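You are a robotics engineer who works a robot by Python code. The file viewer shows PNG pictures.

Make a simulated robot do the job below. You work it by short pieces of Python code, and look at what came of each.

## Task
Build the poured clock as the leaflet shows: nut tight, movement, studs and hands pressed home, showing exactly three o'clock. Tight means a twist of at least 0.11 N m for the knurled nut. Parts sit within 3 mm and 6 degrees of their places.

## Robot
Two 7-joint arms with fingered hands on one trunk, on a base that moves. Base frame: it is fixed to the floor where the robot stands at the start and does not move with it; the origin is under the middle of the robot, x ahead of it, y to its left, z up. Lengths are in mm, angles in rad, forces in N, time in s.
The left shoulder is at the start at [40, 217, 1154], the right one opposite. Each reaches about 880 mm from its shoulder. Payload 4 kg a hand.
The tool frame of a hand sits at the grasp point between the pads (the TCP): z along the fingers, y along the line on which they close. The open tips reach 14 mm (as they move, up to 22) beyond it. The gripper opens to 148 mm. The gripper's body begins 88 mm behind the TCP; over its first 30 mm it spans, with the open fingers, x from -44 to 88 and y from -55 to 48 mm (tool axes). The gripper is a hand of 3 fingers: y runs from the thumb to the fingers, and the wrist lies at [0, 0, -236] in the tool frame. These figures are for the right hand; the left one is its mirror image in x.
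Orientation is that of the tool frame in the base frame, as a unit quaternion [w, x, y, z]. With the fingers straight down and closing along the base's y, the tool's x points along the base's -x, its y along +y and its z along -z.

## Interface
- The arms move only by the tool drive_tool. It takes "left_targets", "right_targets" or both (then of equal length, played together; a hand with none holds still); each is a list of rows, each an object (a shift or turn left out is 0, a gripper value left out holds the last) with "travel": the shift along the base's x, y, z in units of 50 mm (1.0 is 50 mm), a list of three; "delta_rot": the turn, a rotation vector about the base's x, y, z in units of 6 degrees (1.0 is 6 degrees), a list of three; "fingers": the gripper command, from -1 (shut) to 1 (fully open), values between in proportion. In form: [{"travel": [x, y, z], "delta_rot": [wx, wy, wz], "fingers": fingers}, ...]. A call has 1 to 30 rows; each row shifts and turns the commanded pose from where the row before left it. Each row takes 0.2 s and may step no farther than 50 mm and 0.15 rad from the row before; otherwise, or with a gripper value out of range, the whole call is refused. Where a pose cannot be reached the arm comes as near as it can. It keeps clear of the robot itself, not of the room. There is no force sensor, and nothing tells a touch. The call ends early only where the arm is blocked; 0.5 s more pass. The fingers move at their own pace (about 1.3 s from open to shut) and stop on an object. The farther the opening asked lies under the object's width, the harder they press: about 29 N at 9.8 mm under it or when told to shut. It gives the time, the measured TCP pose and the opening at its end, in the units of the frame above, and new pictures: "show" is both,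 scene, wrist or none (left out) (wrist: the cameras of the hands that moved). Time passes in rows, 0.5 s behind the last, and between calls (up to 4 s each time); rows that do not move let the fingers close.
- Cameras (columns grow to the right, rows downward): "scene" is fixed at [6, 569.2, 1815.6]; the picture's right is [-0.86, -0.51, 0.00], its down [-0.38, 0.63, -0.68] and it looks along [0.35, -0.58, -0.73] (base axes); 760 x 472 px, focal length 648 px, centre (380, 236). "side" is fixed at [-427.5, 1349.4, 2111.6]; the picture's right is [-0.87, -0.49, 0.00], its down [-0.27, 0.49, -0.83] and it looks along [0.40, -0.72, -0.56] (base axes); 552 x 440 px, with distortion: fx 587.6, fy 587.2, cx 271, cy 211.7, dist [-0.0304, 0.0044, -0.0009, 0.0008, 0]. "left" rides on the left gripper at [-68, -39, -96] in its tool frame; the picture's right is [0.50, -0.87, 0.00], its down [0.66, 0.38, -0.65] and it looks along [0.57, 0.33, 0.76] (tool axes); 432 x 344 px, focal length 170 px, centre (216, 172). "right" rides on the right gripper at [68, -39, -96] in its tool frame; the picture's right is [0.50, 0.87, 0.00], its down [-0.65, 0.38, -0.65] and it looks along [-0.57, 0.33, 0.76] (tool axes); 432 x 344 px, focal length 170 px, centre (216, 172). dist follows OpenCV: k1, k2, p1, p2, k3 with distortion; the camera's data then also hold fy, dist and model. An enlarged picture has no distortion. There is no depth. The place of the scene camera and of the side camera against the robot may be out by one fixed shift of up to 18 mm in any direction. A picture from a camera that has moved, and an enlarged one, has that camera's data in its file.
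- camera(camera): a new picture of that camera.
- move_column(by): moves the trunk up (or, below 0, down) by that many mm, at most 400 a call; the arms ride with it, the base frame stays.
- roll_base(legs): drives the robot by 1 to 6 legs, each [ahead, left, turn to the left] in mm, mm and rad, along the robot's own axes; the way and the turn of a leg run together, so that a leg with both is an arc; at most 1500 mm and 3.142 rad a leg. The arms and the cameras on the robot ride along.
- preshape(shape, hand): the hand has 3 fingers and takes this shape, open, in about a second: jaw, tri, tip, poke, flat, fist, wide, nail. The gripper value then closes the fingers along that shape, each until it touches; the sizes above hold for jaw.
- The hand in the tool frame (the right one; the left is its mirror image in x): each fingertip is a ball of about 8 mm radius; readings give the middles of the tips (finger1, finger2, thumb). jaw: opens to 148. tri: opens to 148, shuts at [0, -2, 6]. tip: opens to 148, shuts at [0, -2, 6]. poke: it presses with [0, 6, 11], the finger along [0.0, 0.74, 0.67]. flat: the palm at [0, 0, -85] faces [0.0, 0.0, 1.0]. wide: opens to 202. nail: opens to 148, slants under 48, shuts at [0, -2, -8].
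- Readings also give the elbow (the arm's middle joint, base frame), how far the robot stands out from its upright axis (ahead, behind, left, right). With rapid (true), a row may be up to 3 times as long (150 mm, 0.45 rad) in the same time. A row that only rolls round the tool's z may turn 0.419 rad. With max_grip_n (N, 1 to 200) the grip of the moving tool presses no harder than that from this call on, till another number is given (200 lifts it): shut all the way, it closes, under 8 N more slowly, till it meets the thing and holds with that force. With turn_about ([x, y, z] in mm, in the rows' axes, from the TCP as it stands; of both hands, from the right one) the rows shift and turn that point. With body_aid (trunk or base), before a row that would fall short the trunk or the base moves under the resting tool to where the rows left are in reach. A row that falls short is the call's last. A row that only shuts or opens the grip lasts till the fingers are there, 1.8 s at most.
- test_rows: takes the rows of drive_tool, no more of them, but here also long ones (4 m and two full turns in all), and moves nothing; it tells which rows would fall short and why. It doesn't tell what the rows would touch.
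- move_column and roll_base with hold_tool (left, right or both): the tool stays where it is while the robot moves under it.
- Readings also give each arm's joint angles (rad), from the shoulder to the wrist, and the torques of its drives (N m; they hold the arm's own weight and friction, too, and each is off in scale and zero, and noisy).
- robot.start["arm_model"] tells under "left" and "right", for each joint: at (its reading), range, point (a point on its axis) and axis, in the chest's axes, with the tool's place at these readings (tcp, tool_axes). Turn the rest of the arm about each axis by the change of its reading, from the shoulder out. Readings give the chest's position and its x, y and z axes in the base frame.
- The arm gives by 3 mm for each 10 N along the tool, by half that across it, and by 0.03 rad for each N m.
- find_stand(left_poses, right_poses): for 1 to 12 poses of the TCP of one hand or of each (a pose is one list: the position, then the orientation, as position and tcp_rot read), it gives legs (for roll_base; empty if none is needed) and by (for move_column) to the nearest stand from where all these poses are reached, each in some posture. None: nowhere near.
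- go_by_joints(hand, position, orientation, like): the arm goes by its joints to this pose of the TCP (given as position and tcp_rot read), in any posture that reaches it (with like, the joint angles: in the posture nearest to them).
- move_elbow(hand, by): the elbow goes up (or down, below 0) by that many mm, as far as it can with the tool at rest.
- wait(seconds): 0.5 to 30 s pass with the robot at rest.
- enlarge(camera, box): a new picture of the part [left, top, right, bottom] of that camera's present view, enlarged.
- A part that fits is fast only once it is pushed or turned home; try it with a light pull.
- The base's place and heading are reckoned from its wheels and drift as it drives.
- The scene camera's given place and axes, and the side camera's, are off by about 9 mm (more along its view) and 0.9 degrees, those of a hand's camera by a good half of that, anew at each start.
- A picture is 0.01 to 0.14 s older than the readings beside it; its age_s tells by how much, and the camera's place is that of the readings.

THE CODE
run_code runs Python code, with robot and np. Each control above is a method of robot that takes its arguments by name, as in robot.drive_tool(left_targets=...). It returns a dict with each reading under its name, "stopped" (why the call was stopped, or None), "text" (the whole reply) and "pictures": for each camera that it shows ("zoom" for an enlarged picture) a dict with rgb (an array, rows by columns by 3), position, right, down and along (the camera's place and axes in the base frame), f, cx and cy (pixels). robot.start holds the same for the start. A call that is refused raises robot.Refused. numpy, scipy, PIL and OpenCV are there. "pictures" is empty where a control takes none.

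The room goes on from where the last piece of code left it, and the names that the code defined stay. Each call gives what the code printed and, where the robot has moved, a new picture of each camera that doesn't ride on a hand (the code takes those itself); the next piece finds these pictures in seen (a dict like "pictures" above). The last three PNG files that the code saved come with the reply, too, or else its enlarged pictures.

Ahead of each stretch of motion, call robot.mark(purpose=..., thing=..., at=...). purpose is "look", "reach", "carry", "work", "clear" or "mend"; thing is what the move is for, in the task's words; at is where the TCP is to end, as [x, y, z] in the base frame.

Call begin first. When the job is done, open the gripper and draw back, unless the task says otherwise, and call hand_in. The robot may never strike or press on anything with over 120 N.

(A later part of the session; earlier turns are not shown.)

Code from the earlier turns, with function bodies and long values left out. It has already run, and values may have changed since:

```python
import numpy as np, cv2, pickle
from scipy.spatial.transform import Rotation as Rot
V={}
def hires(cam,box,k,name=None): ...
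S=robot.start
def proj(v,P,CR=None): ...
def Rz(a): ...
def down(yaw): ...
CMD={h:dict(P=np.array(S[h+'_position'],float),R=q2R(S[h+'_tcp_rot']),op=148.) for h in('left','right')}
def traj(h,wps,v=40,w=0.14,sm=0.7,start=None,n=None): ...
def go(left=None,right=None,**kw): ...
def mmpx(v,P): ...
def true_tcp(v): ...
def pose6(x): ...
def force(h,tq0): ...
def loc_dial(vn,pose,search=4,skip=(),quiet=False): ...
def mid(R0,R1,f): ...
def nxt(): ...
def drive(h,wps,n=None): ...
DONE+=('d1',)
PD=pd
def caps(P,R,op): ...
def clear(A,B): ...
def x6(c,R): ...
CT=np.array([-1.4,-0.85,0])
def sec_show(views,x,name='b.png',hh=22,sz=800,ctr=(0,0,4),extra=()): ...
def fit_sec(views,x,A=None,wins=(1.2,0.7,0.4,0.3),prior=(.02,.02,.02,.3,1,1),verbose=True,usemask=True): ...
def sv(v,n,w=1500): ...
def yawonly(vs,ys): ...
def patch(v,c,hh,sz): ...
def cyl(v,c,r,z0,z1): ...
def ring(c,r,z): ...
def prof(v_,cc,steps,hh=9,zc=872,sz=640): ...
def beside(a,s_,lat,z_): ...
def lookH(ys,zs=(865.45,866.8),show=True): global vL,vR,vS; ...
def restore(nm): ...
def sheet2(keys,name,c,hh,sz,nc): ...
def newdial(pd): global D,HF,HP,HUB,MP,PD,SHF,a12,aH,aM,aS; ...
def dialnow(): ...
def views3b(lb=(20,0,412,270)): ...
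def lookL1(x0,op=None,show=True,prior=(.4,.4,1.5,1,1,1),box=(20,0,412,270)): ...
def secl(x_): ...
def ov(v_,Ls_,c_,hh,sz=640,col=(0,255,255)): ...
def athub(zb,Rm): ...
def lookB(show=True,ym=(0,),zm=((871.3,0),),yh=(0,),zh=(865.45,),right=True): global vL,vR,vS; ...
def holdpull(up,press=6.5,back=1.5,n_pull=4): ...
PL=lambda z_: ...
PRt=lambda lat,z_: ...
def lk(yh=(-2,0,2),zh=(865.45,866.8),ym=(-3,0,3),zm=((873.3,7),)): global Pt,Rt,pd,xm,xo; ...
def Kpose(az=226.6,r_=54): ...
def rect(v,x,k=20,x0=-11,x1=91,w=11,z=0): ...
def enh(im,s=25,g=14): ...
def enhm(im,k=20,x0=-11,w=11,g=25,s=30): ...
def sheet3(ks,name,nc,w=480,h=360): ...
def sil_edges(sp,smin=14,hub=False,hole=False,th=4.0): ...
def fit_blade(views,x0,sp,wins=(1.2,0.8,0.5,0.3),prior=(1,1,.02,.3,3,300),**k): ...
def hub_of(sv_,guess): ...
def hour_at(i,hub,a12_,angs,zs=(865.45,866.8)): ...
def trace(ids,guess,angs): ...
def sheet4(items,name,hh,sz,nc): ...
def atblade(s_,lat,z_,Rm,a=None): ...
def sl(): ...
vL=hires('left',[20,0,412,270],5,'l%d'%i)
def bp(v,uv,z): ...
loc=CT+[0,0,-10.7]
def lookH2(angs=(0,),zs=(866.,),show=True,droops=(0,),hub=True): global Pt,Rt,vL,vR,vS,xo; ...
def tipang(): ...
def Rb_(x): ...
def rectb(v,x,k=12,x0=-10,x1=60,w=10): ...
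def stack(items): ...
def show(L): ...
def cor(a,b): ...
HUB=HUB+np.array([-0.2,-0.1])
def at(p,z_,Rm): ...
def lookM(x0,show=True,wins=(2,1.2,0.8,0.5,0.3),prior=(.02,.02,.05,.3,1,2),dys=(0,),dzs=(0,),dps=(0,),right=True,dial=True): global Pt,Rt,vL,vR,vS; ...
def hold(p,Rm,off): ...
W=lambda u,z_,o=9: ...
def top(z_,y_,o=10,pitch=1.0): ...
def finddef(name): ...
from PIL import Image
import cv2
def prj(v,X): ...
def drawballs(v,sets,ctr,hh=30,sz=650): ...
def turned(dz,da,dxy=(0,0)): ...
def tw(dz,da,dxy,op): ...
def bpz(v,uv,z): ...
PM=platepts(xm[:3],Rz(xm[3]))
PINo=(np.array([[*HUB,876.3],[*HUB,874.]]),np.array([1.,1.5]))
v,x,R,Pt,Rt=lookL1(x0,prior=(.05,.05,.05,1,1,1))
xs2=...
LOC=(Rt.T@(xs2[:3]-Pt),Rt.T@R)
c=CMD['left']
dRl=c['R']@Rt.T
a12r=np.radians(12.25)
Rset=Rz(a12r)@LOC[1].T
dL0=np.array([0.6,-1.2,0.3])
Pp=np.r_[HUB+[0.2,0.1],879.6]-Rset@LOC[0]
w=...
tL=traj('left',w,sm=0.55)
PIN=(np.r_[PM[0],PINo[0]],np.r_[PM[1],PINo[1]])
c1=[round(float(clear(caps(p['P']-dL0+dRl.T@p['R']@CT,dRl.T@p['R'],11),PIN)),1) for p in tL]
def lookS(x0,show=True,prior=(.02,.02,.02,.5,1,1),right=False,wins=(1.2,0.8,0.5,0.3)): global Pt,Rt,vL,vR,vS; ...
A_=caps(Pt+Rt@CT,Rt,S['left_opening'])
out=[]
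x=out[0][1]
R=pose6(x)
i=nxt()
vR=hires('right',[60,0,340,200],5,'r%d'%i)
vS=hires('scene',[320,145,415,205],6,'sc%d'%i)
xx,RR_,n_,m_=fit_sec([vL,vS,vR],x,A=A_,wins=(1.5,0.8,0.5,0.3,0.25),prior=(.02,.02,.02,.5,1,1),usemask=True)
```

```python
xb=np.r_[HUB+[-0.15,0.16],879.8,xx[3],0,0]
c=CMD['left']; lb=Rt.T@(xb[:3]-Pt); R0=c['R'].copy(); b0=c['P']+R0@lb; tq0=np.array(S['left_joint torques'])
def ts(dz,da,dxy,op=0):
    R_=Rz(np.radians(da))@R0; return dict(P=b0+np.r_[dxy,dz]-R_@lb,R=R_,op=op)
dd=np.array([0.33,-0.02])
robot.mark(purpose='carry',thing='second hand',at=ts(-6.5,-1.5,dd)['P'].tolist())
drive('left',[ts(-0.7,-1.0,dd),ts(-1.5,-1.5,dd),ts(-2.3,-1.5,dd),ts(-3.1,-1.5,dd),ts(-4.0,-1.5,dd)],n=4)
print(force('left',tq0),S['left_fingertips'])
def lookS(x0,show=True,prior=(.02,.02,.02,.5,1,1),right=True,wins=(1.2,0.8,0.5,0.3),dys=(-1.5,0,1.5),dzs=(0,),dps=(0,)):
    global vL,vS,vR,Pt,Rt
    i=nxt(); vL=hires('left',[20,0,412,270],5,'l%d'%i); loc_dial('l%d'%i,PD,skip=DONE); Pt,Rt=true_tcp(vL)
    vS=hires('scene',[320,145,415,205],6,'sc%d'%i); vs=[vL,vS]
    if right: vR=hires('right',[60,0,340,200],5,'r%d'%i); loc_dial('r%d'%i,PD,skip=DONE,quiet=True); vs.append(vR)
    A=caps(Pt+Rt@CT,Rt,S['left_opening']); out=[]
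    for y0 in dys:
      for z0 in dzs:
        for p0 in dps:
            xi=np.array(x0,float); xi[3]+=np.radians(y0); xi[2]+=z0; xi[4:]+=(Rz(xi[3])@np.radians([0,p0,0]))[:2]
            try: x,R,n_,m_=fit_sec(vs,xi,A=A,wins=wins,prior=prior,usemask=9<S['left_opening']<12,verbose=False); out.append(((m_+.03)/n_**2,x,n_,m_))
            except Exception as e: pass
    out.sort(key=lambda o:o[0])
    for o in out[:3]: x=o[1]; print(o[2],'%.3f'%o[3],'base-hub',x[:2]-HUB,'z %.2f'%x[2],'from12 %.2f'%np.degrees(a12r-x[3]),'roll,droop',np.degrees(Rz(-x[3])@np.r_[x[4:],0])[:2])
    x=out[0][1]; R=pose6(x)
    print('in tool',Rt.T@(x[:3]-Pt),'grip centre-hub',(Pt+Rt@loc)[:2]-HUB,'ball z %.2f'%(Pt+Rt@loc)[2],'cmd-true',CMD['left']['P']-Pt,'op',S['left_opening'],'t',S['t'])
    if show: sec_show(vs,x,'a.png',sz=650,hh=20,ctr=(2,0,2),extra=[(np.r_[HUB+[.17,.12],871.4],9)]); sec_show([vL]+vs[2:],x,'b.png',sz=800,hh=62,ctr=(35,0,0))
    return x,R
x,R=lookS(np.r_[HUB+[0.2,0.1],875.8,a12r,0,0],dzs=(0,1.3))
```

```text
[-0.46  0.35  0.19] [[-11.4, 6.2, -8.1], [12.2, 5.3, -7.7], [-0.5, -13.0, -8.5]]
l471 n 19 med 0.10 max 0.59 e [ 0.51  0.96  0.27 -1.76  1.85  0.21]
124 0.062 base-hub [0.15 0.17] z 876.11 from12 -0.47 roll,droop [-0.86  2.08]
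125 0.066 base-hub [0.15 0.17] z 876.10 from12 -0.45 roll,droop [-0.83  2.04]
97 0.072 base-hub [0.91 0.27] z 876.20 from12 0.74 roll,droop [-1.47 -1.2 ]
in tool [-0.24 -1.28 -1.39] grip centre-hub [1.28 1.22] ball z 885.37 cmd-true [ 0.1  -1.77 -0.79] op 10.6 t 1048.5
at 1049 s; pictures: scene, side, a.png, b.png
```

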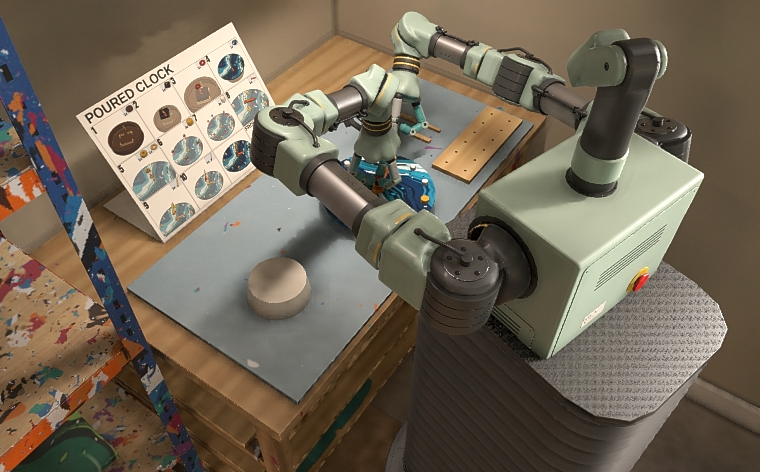

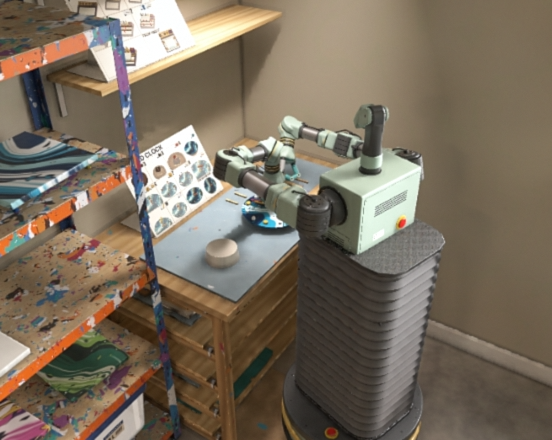

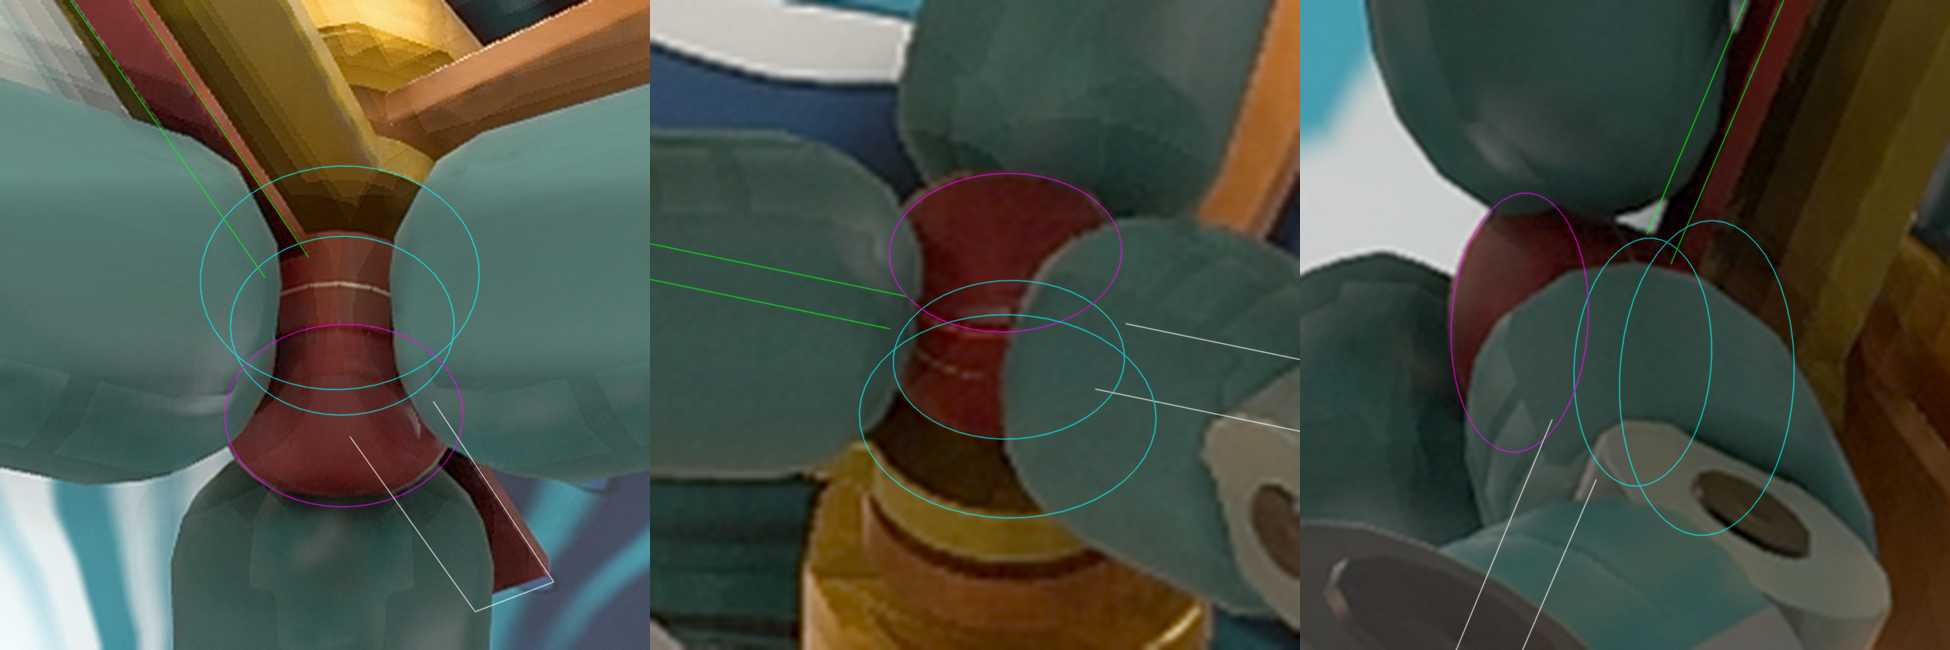

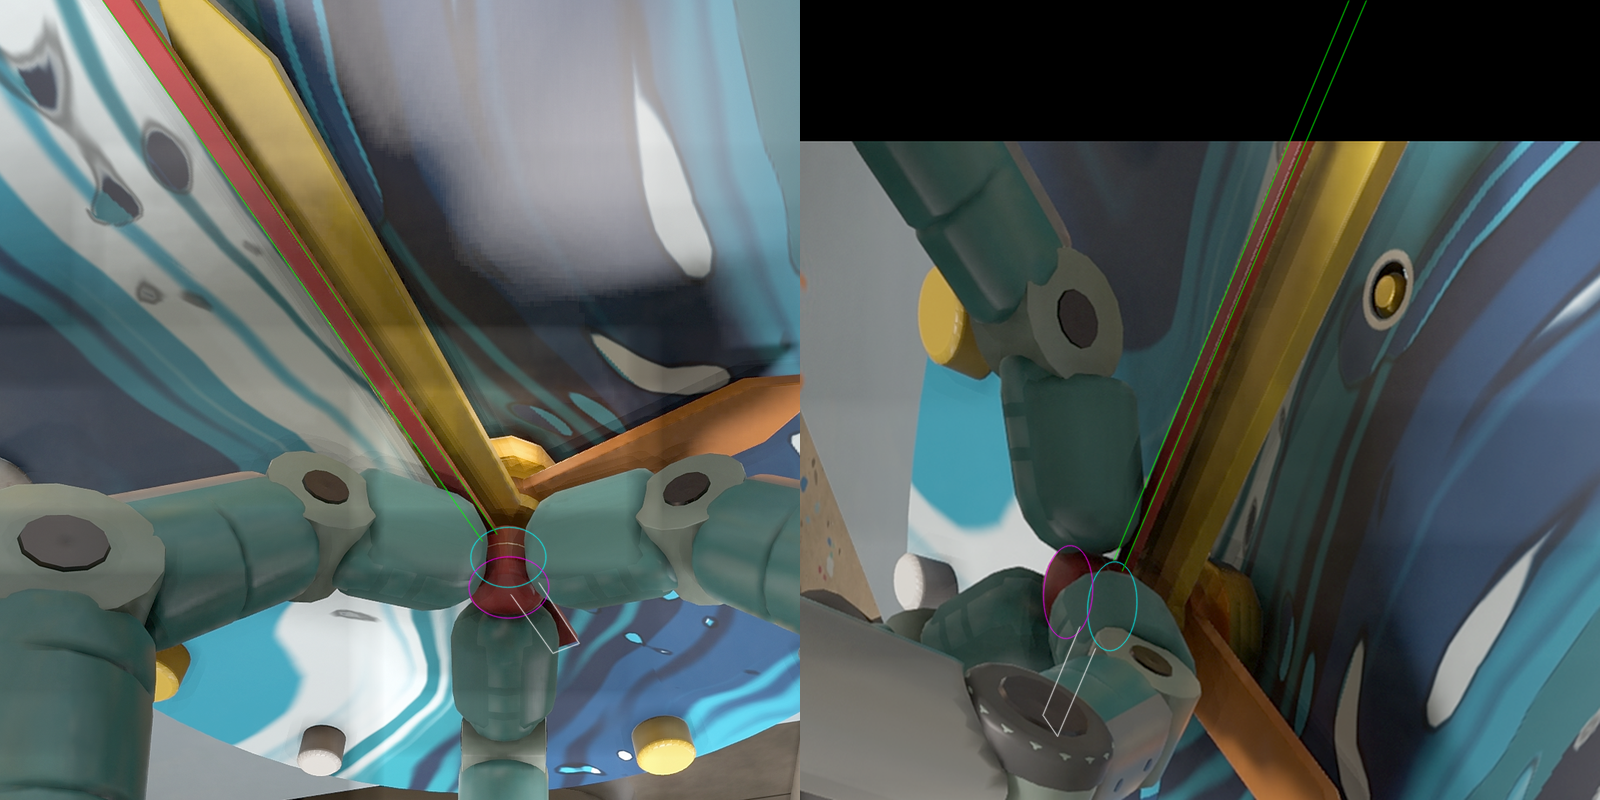

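```python
c=CMD['left']; lb=np.array([-0.9,-1.3,-1.5]); R0=c['R'].copy(); b0=c['P']+R0@lb; tq0=np.array(S['left_joint torques'])
dd=np.array([-0.35,-0.3])
robot.mark(purpose='work',thing='second hand',at=ts(-4.5,0,dd)['P'].tolist())
drive('left',[ts(z_,0,dd) for z_ in (-0.8,-1.6,-2.4,-3.2,-3.9,-4.6)],n=4)
print(force('left',tq0),S['left_fingertips'],S['left_opening'])
x,R=lookS(np.r_[HUB+[0.2,0.1],872.8,a12r,0,0],dzs=(-0.6,0.6))
```

```text
[0.03 0.18 3.6 ] [[-11.1, 5.9, -8.5], [10.7, 7.6, -9.6], [-0.5, -13.0, -8.5]] 10.8
l472 n 20 med 0.07 max 0.84 e [-1.26  0.39 -1.08 -1.34 -0.19 -0.64]
119 0.064 base-hub [-0.21  0.08] z 872.97 from12 -0.11 roll,droop [1.37 1.  ]
119 0.068 base-hub [-0.2   0.09] z 872.97 from12 -0.11 roll,droop [1.52 1.  ]
95 0.062 base-hub [0.5 0.2] z 873.21 from12 1.01 roll,droop [ 0.35 -1.98]
in tool [-0.6  -0.94 -1.98] grip centre-hub [0.64 0.7 ] ball z 881.66 cmd-true [ 0.38 -1.55 -1.68] op 10.8 t 1049.8
at 1050 s; pictures: scene, side, a.png, b.png
```

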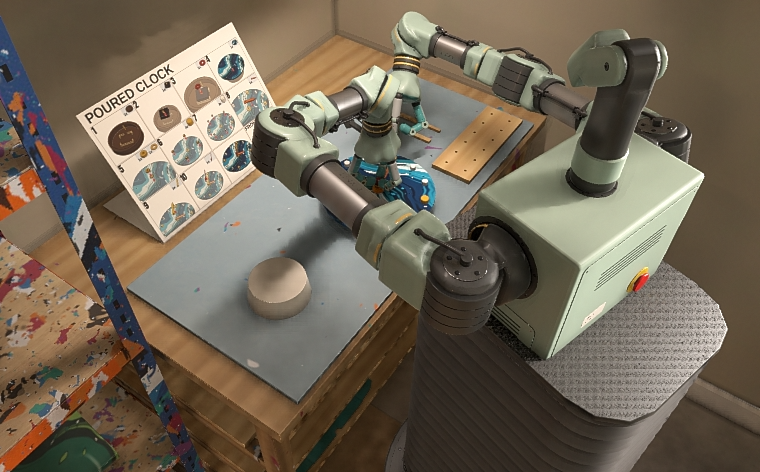

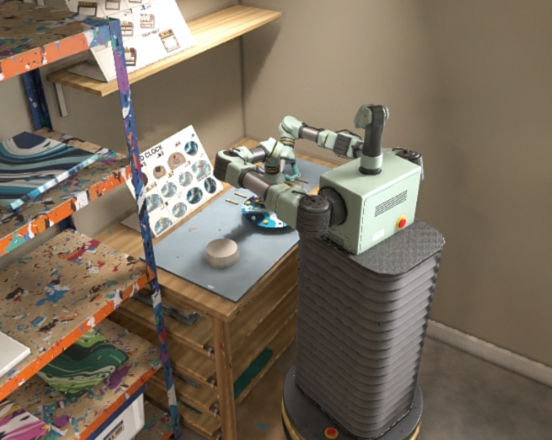

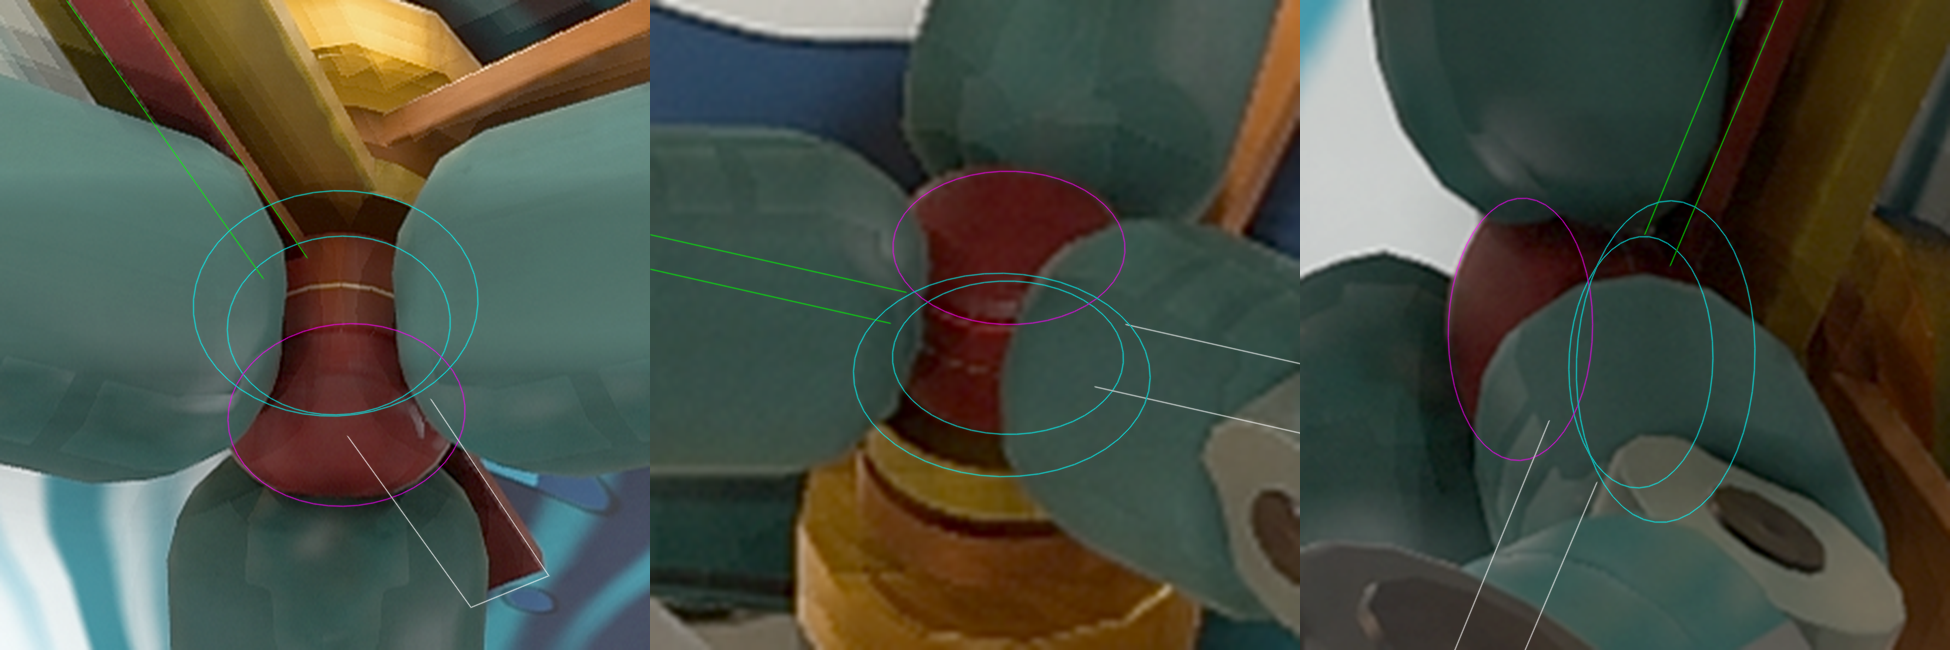

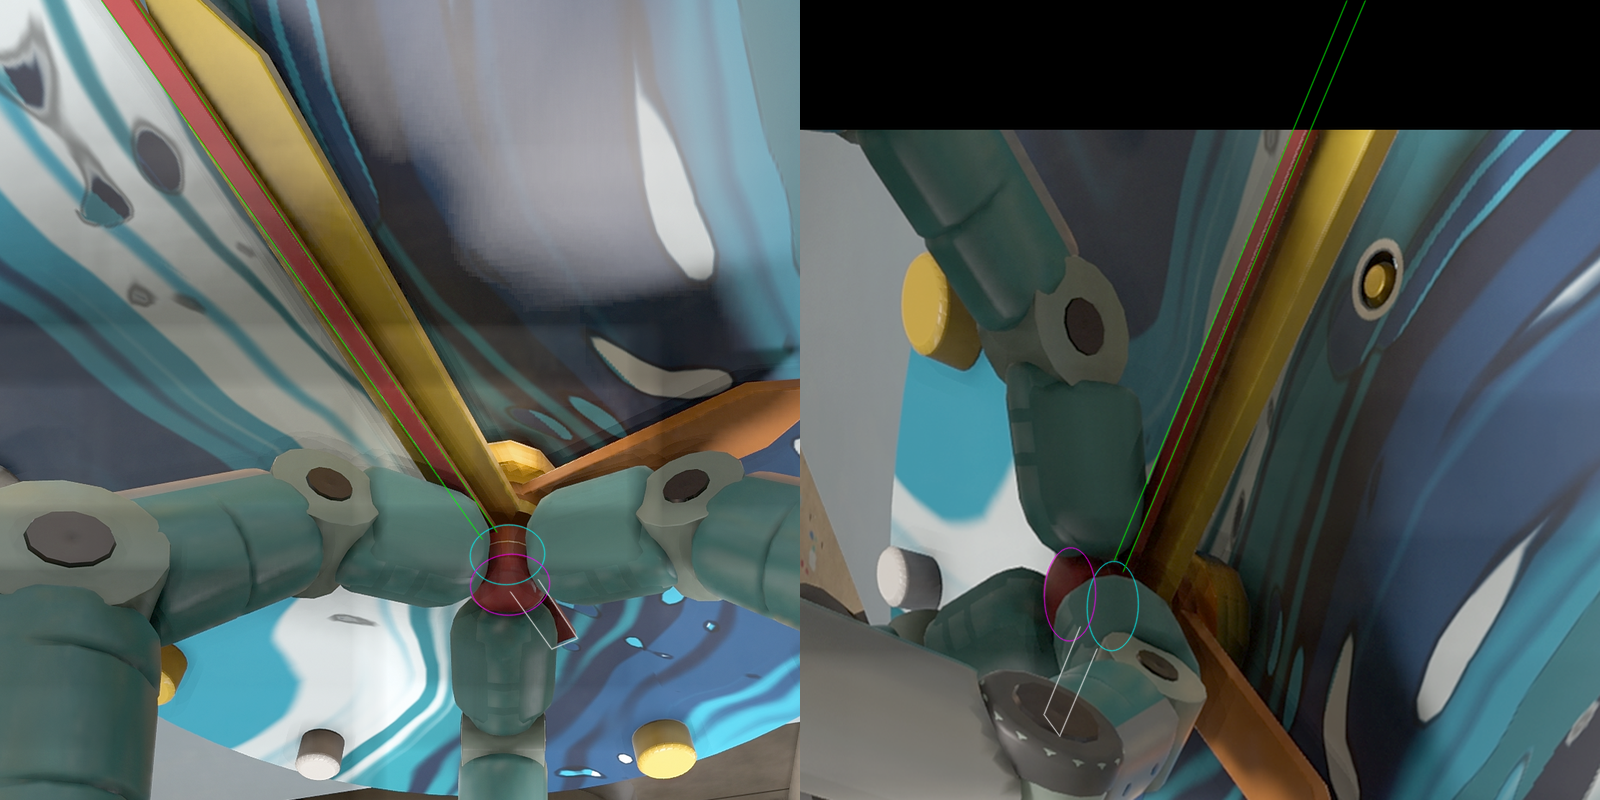

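```python
xS=x.copy(); c=CMD['left']; R0=c['R'].copy(); b0=c['P']+R0@lb
dd=np.array([0.0,0.0])
robot.mark(purpose='clear',thing='second hand',at=ts(7,0,dd)['P'].tolist())
drive('left',[ts(0.4,0,dd,0),ts(0.8,0,dd,0),ts(1.4,0,dd,15),ts(2.8,0,dd,19),ts(4.6,0,dd,22),ts(7.0,0,dd,22),ts(9.0,0,dd,22)],n=1)
print(force('left',tq0),S['left_fingertips'],S['left_opening'])
x,R=lookS(np.r_[HUB+[0.2,0.1],873.0,a12r,0,0],dzs=(-0.6,0.6),dys=(-3,-1.5,0,1.5,3))
```

```text
[ 0.6   0.86 -0.95] [[-16.6, 9.2, -8.6], [16.3, 8.6, -7.9], [0.8, -19.1, -7.4]] 21.4
l473 n 18 med 0.08 max 0.27 e [ 0.11  1.59 -0.11 -1.34  1.4   1.41]
221 0.100 base-hub [-0.   -0.04] z 873.08 from12 -0.23 roll,droop [0.53 0.6 ]
219 0.100 base-hub [-0.   -0.07] z 873.07 from12 -0.24 roll,droop [0.22 0.6 ]
217 0.099 base-hub [ 0.01 -0.09] z 873.07 from12 -0.26 roll,droop [0.09 0.59]
in tool [-0.55 -0.03  4.6 ] grip centre-hub [ 1.19 -0.06] ball z 888.39 cmd-true [-0.16 -0.8   0.6 ] op 21.4 t 1051.6
at 1052 s; pictures: scene, side, a.png, b.png
```

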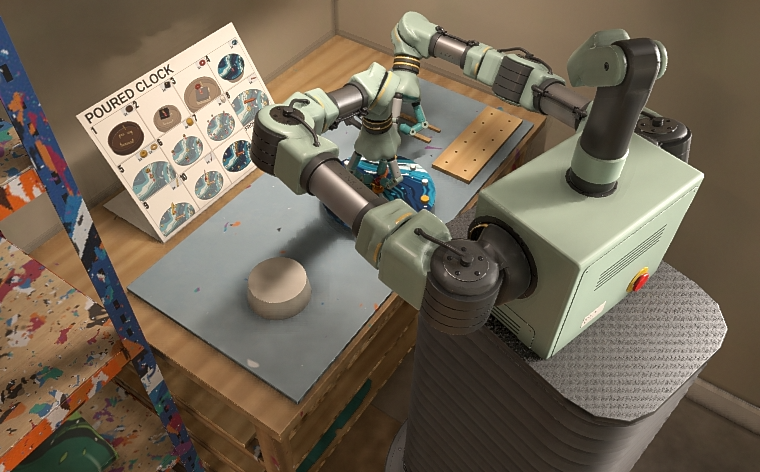

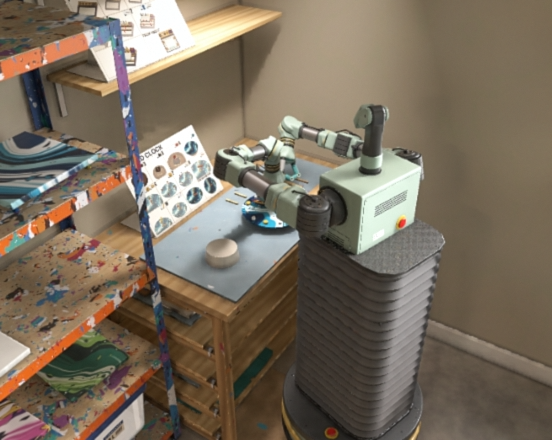

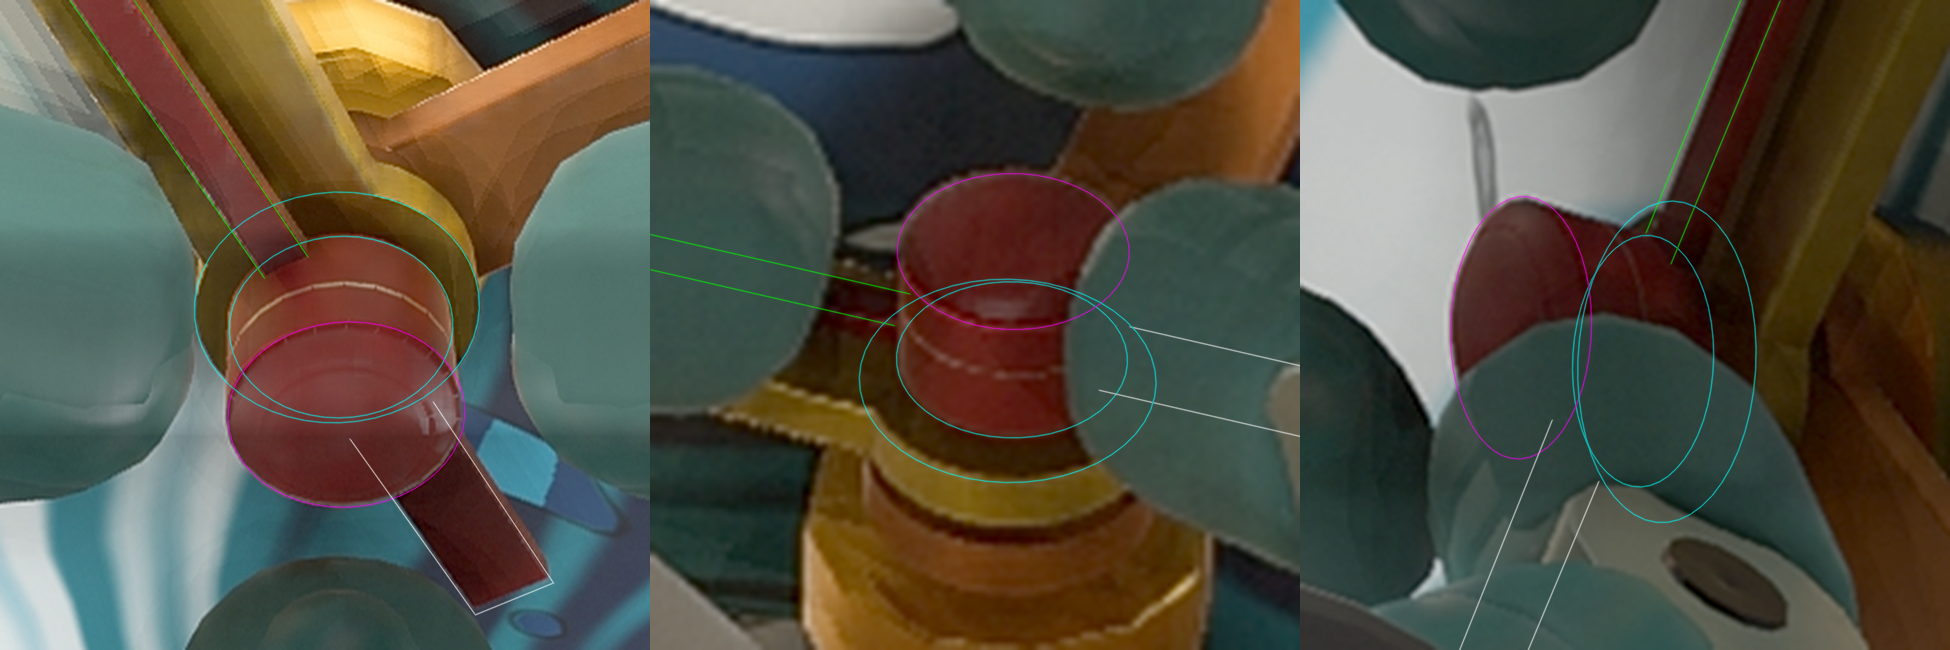

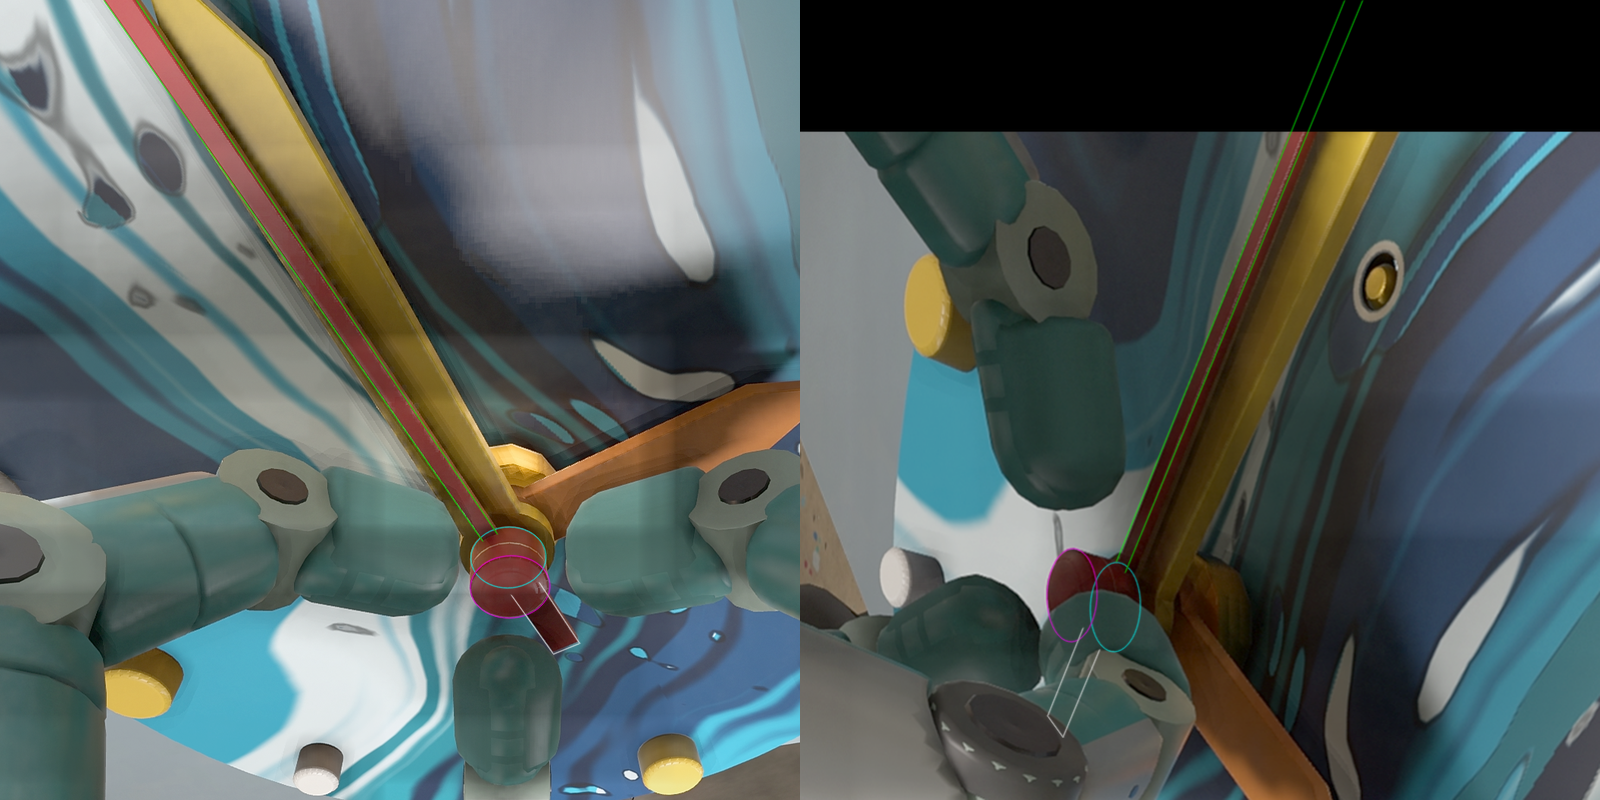

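```python
xS=x.copy()
robot.mark(purpose='work',thing='second hand',at=ts(3,0,dd)['P'].tolist())
drive('left',[ts(12,0,dd,18),ts(14.5,0,dd,12),ts(14.8,0,dd,6),ts(13.5,0,dd,5),ts(12.2,0,dd,5)],n=25)
tq0=np.array(S['left_joint torques']); print(S['left_fingertips'],S['left_opening'])
x,R=lookS(xS,dys=(0,))
```

```text
[[-8.9, 5.1, -8.0], [8.2, 5.8, -8.0], [0.1, -11.3, -8.0]] 5.0
l474 n 19 med 0.09 max 0.40 e [-0.32  0.94  0.54 -2.87  1.78  0.47]
114 0.062 base-hub [-0.22  0.13] z 873.08 from12 -0.17 roll,droop [2.82 0.74]
in tool [-0.57 -0.07  8.57] grip centre-hub [1.01 0.33] ball z 892.34 cmd-true [ 0.02 -1.17 -0.16] op 5.0 t 1053.4
at 1053 s; pictures: scene, side, a.png, b.png
```

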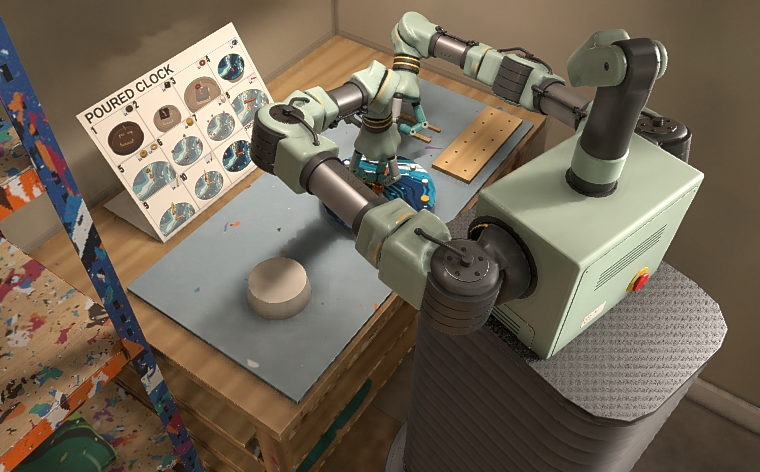

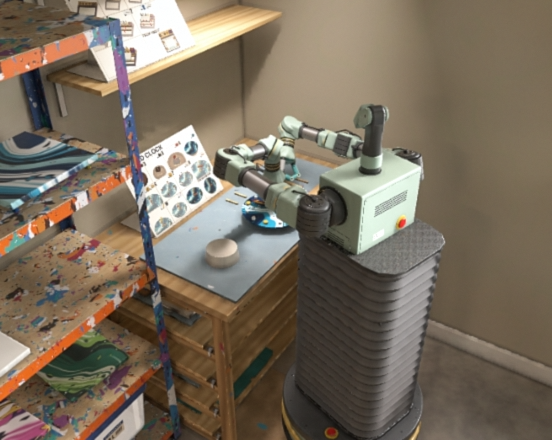

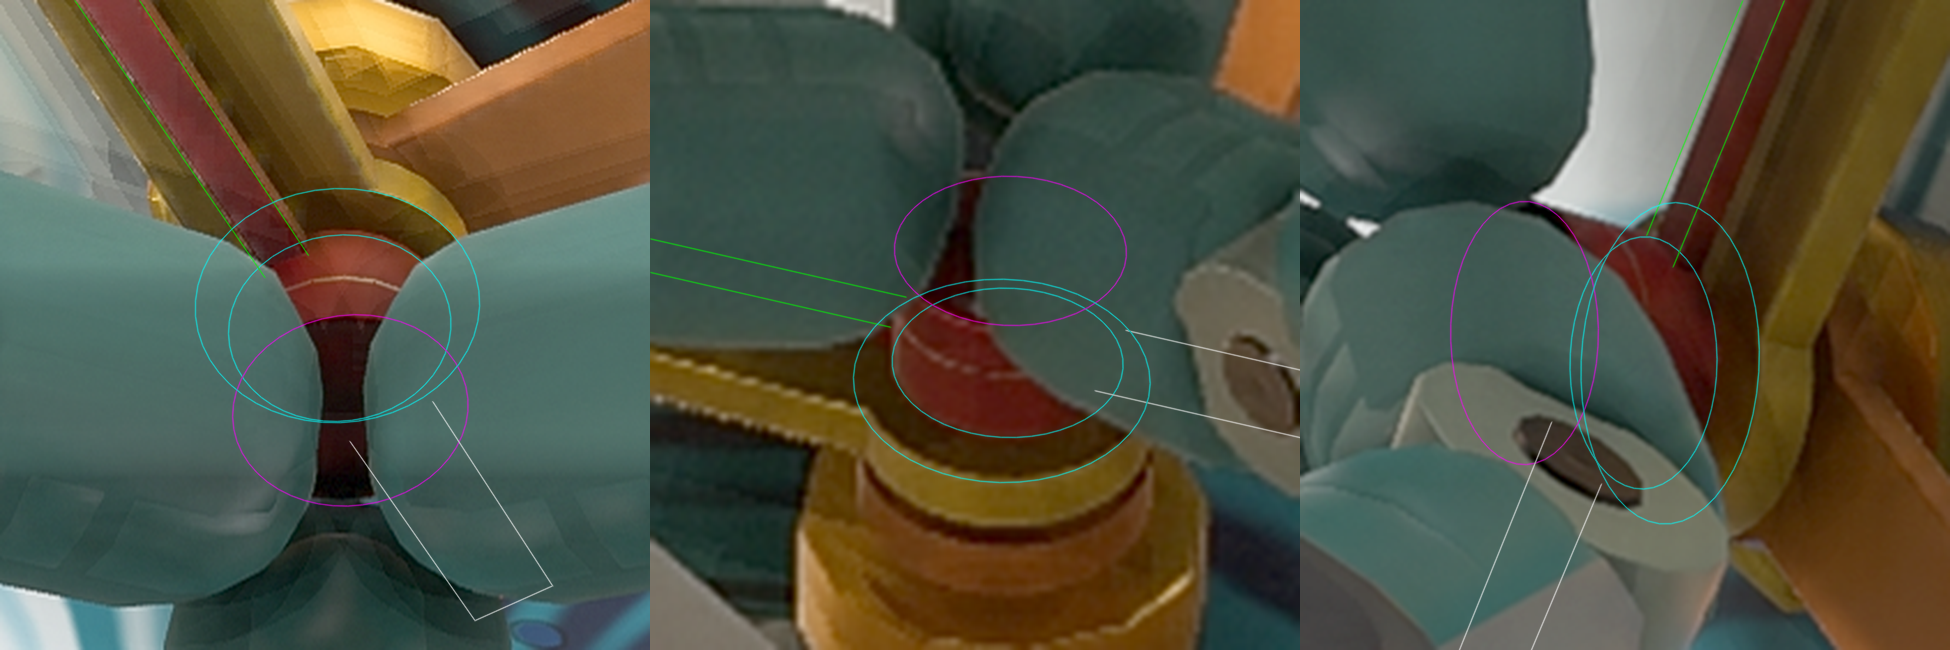

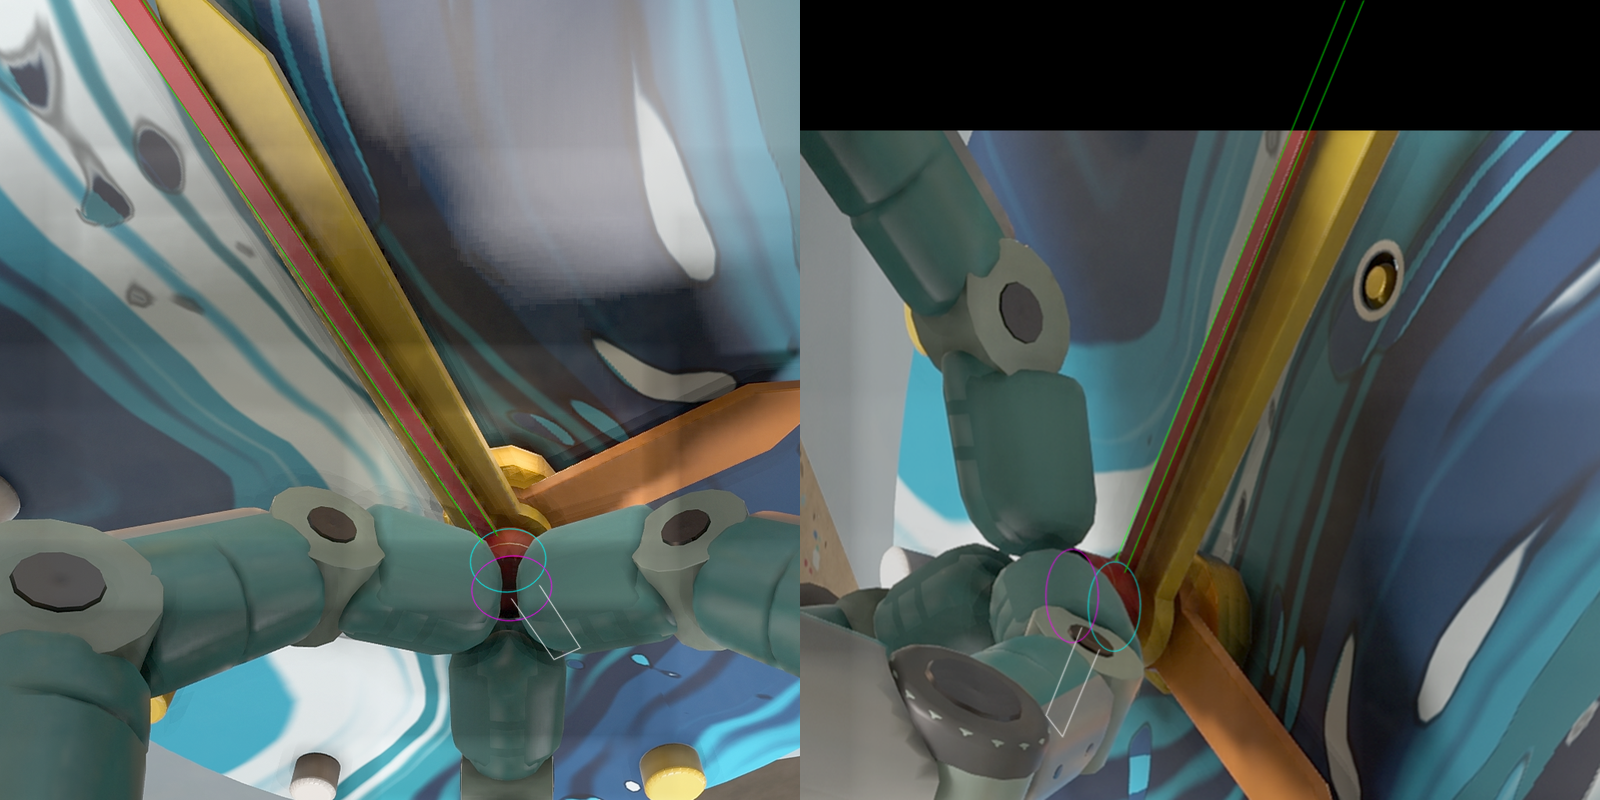

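```python
dd=np.array([-0.2,-0.05])
robot.mark(purpose='work',thing='second hand',at=ts(1.0,0,dd)['P'].tolist())
drive('left',[ts(z_,0,dd,5) for z_ in (11.3,10.3,9,7.3,5.3,3.2,1.5,1.0)],n=25)
print(force('left',tq0),S['left_fingertips'],S['left_opening'],S['left_position'])
drive('left',[ts(4,0,dd,5),ts(8,0,dd,5),ts(11.8,0,dd,5),ts(12.8,0,dd,12),ts(11.5,0,dd,19),ts(8.5,0,dd,20),ts(5.5,0,dd,20),ts(3.8,0,dd,20)],n=25)
print(force('left',tq0),S['left_fingertips'],S['left_opening'])
x,R=lookS(xS,dzs=(-0.6,0.),dys=(-3,-1.5,0,1.5,3))
```

```text
[-1.66  0.36 16.35] [[-9.0, 4.9, -9.2], [8.6, 5.1, -8.8], [0.7, -11.4, -8.8]] 6.8 [503.4, -306.2, 878.4]
[ 0.96 -0.88 -1.94] [[-15.8, 9.7, -8.5], [14.7, 8.8, -8.4], [-0.6, -18.6, -7.8]] 19.7
l475 n 19 med 0.06 max 0.26 e [-0.3   0.31 -0.73 -1.32  0.78 -1.53]
203 0.100 base-hub [ 0.1  -0.44] z 873.20 from12 -1.51 roll,droop [-2.28  1.43]
202 0.102 base-hub [ 0.26 -0.42] z 873.21 from12 1.99 roll,droop [-1.03 -1.26]
201 0.101 base-hub [ 0.09 -0.45] z 873.19 from12 -1.53 roll,droop [-2.25  1.42]
in tool [-1.51 -1.6  -0.87] grip centre-hub [-0.06  0.63] ball z 883.00 cmd-true [ 0.9  -1.54  0.78] op 19.7 t 1057.3
at 1057 s; pictures: scene, side, a.png, b.png
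```

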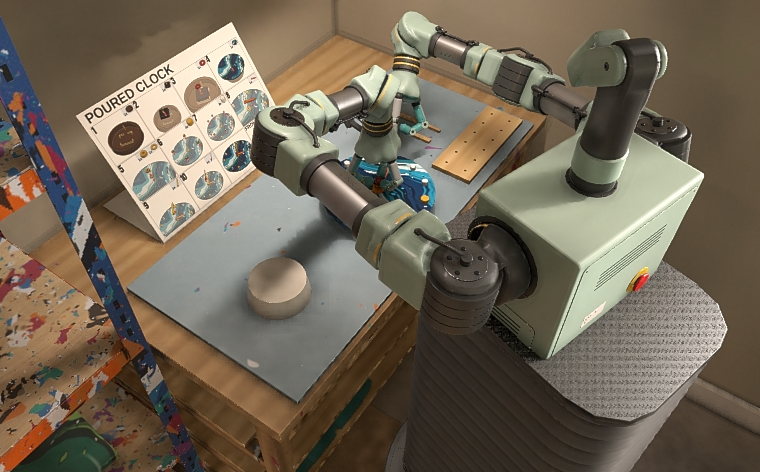

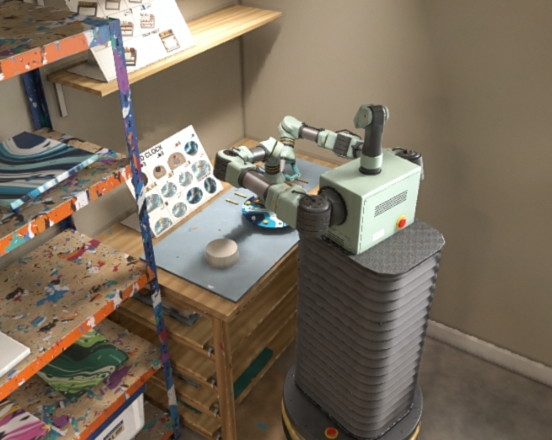

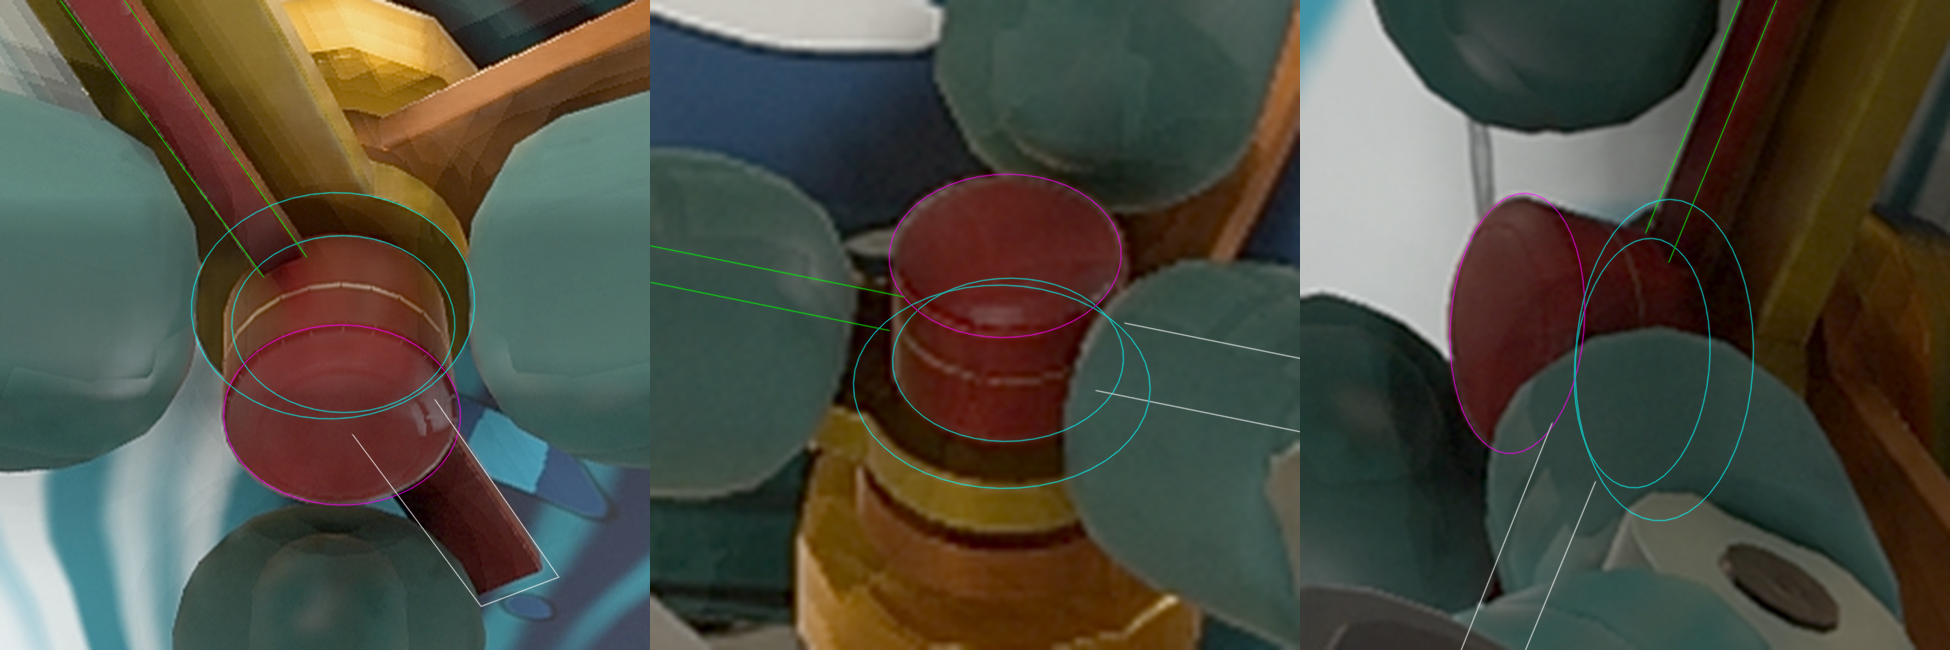

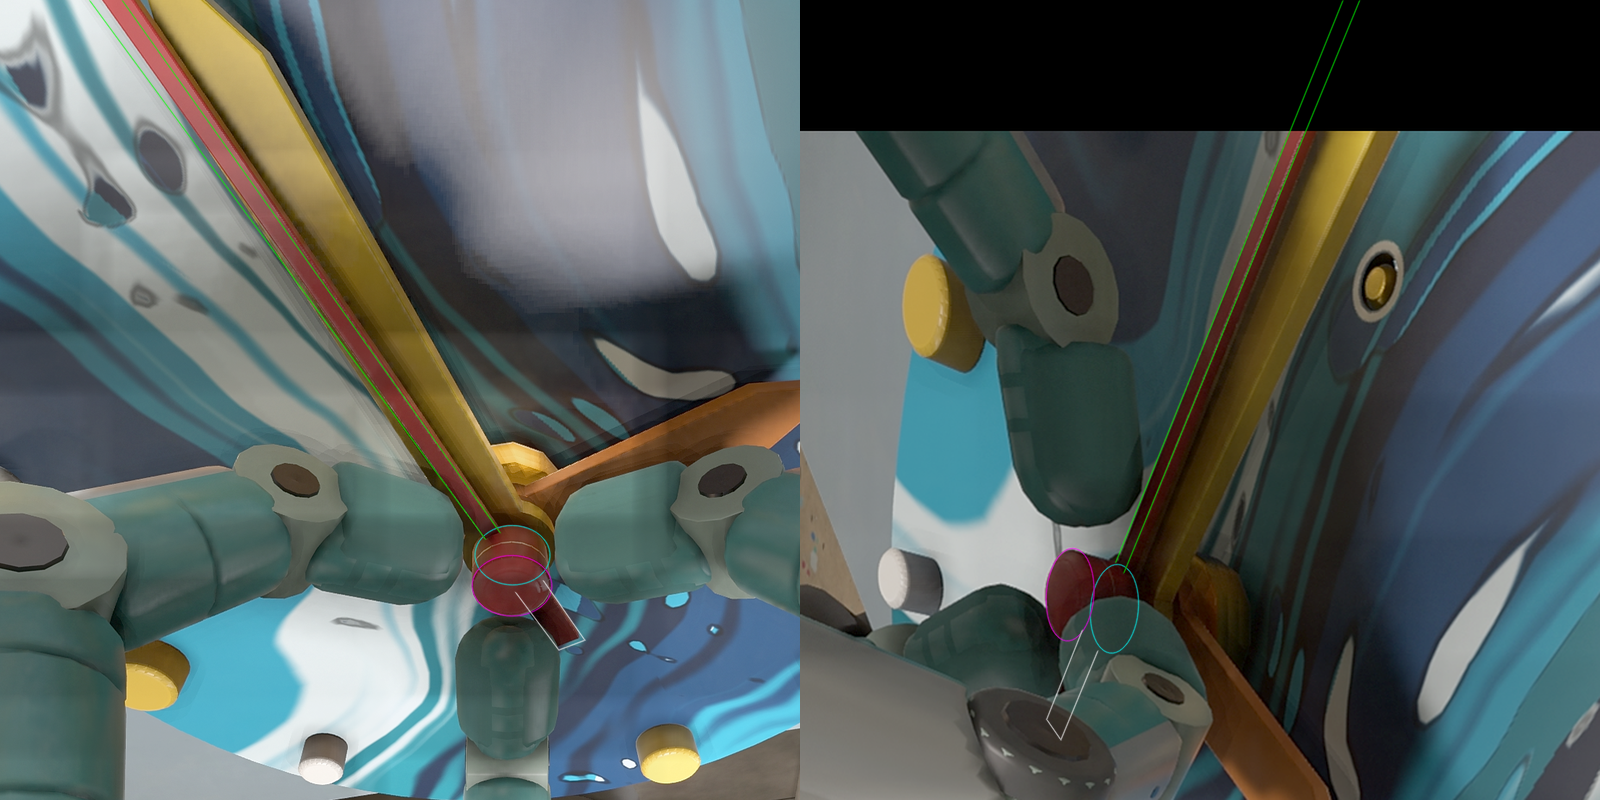

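```python
def crop(v,ctr,hh,sz=640,g=0.6):
    c_=proj(v,np.array([ctr]))[0]; hp=hh/mmpx(v,np.array(ctr)); k=sz/(2*hp); M=np.array([[k,0,-(c_[0]-hp)*k],[0,k,-(c_[1]-hp)*k]])
    im=cv2.warpAffine(np.clip(255*(v['rgb']/255.)**g,0,255).astype(np.uint8),M,(sz,sz),flags=cv2.INTER_CUBIC)
    for t in range(0,sz,80): im[t,::4]=255; im[::4,t]=255
    return im
ctr=np.r_[HUB+[3,0.6],874.]
Image.fromarray(np.vstack([np.hstack([crop(V[p+n],ctr,h_) for p,h_ in (('sc',16),('r',22),('l',22))]) for n in ('473','475')])).save('a.png')
sec_show([vL,vS,vR],xS,'b.png',sz=650,hh=20,ctr=(2,0,2)); sec_show([vL,vR],xS,'c.png',sz=800,hh=62,ctr=(35,0,0))
```

```text
at 1057 s; pictures: a.png, b.png, c.png
```

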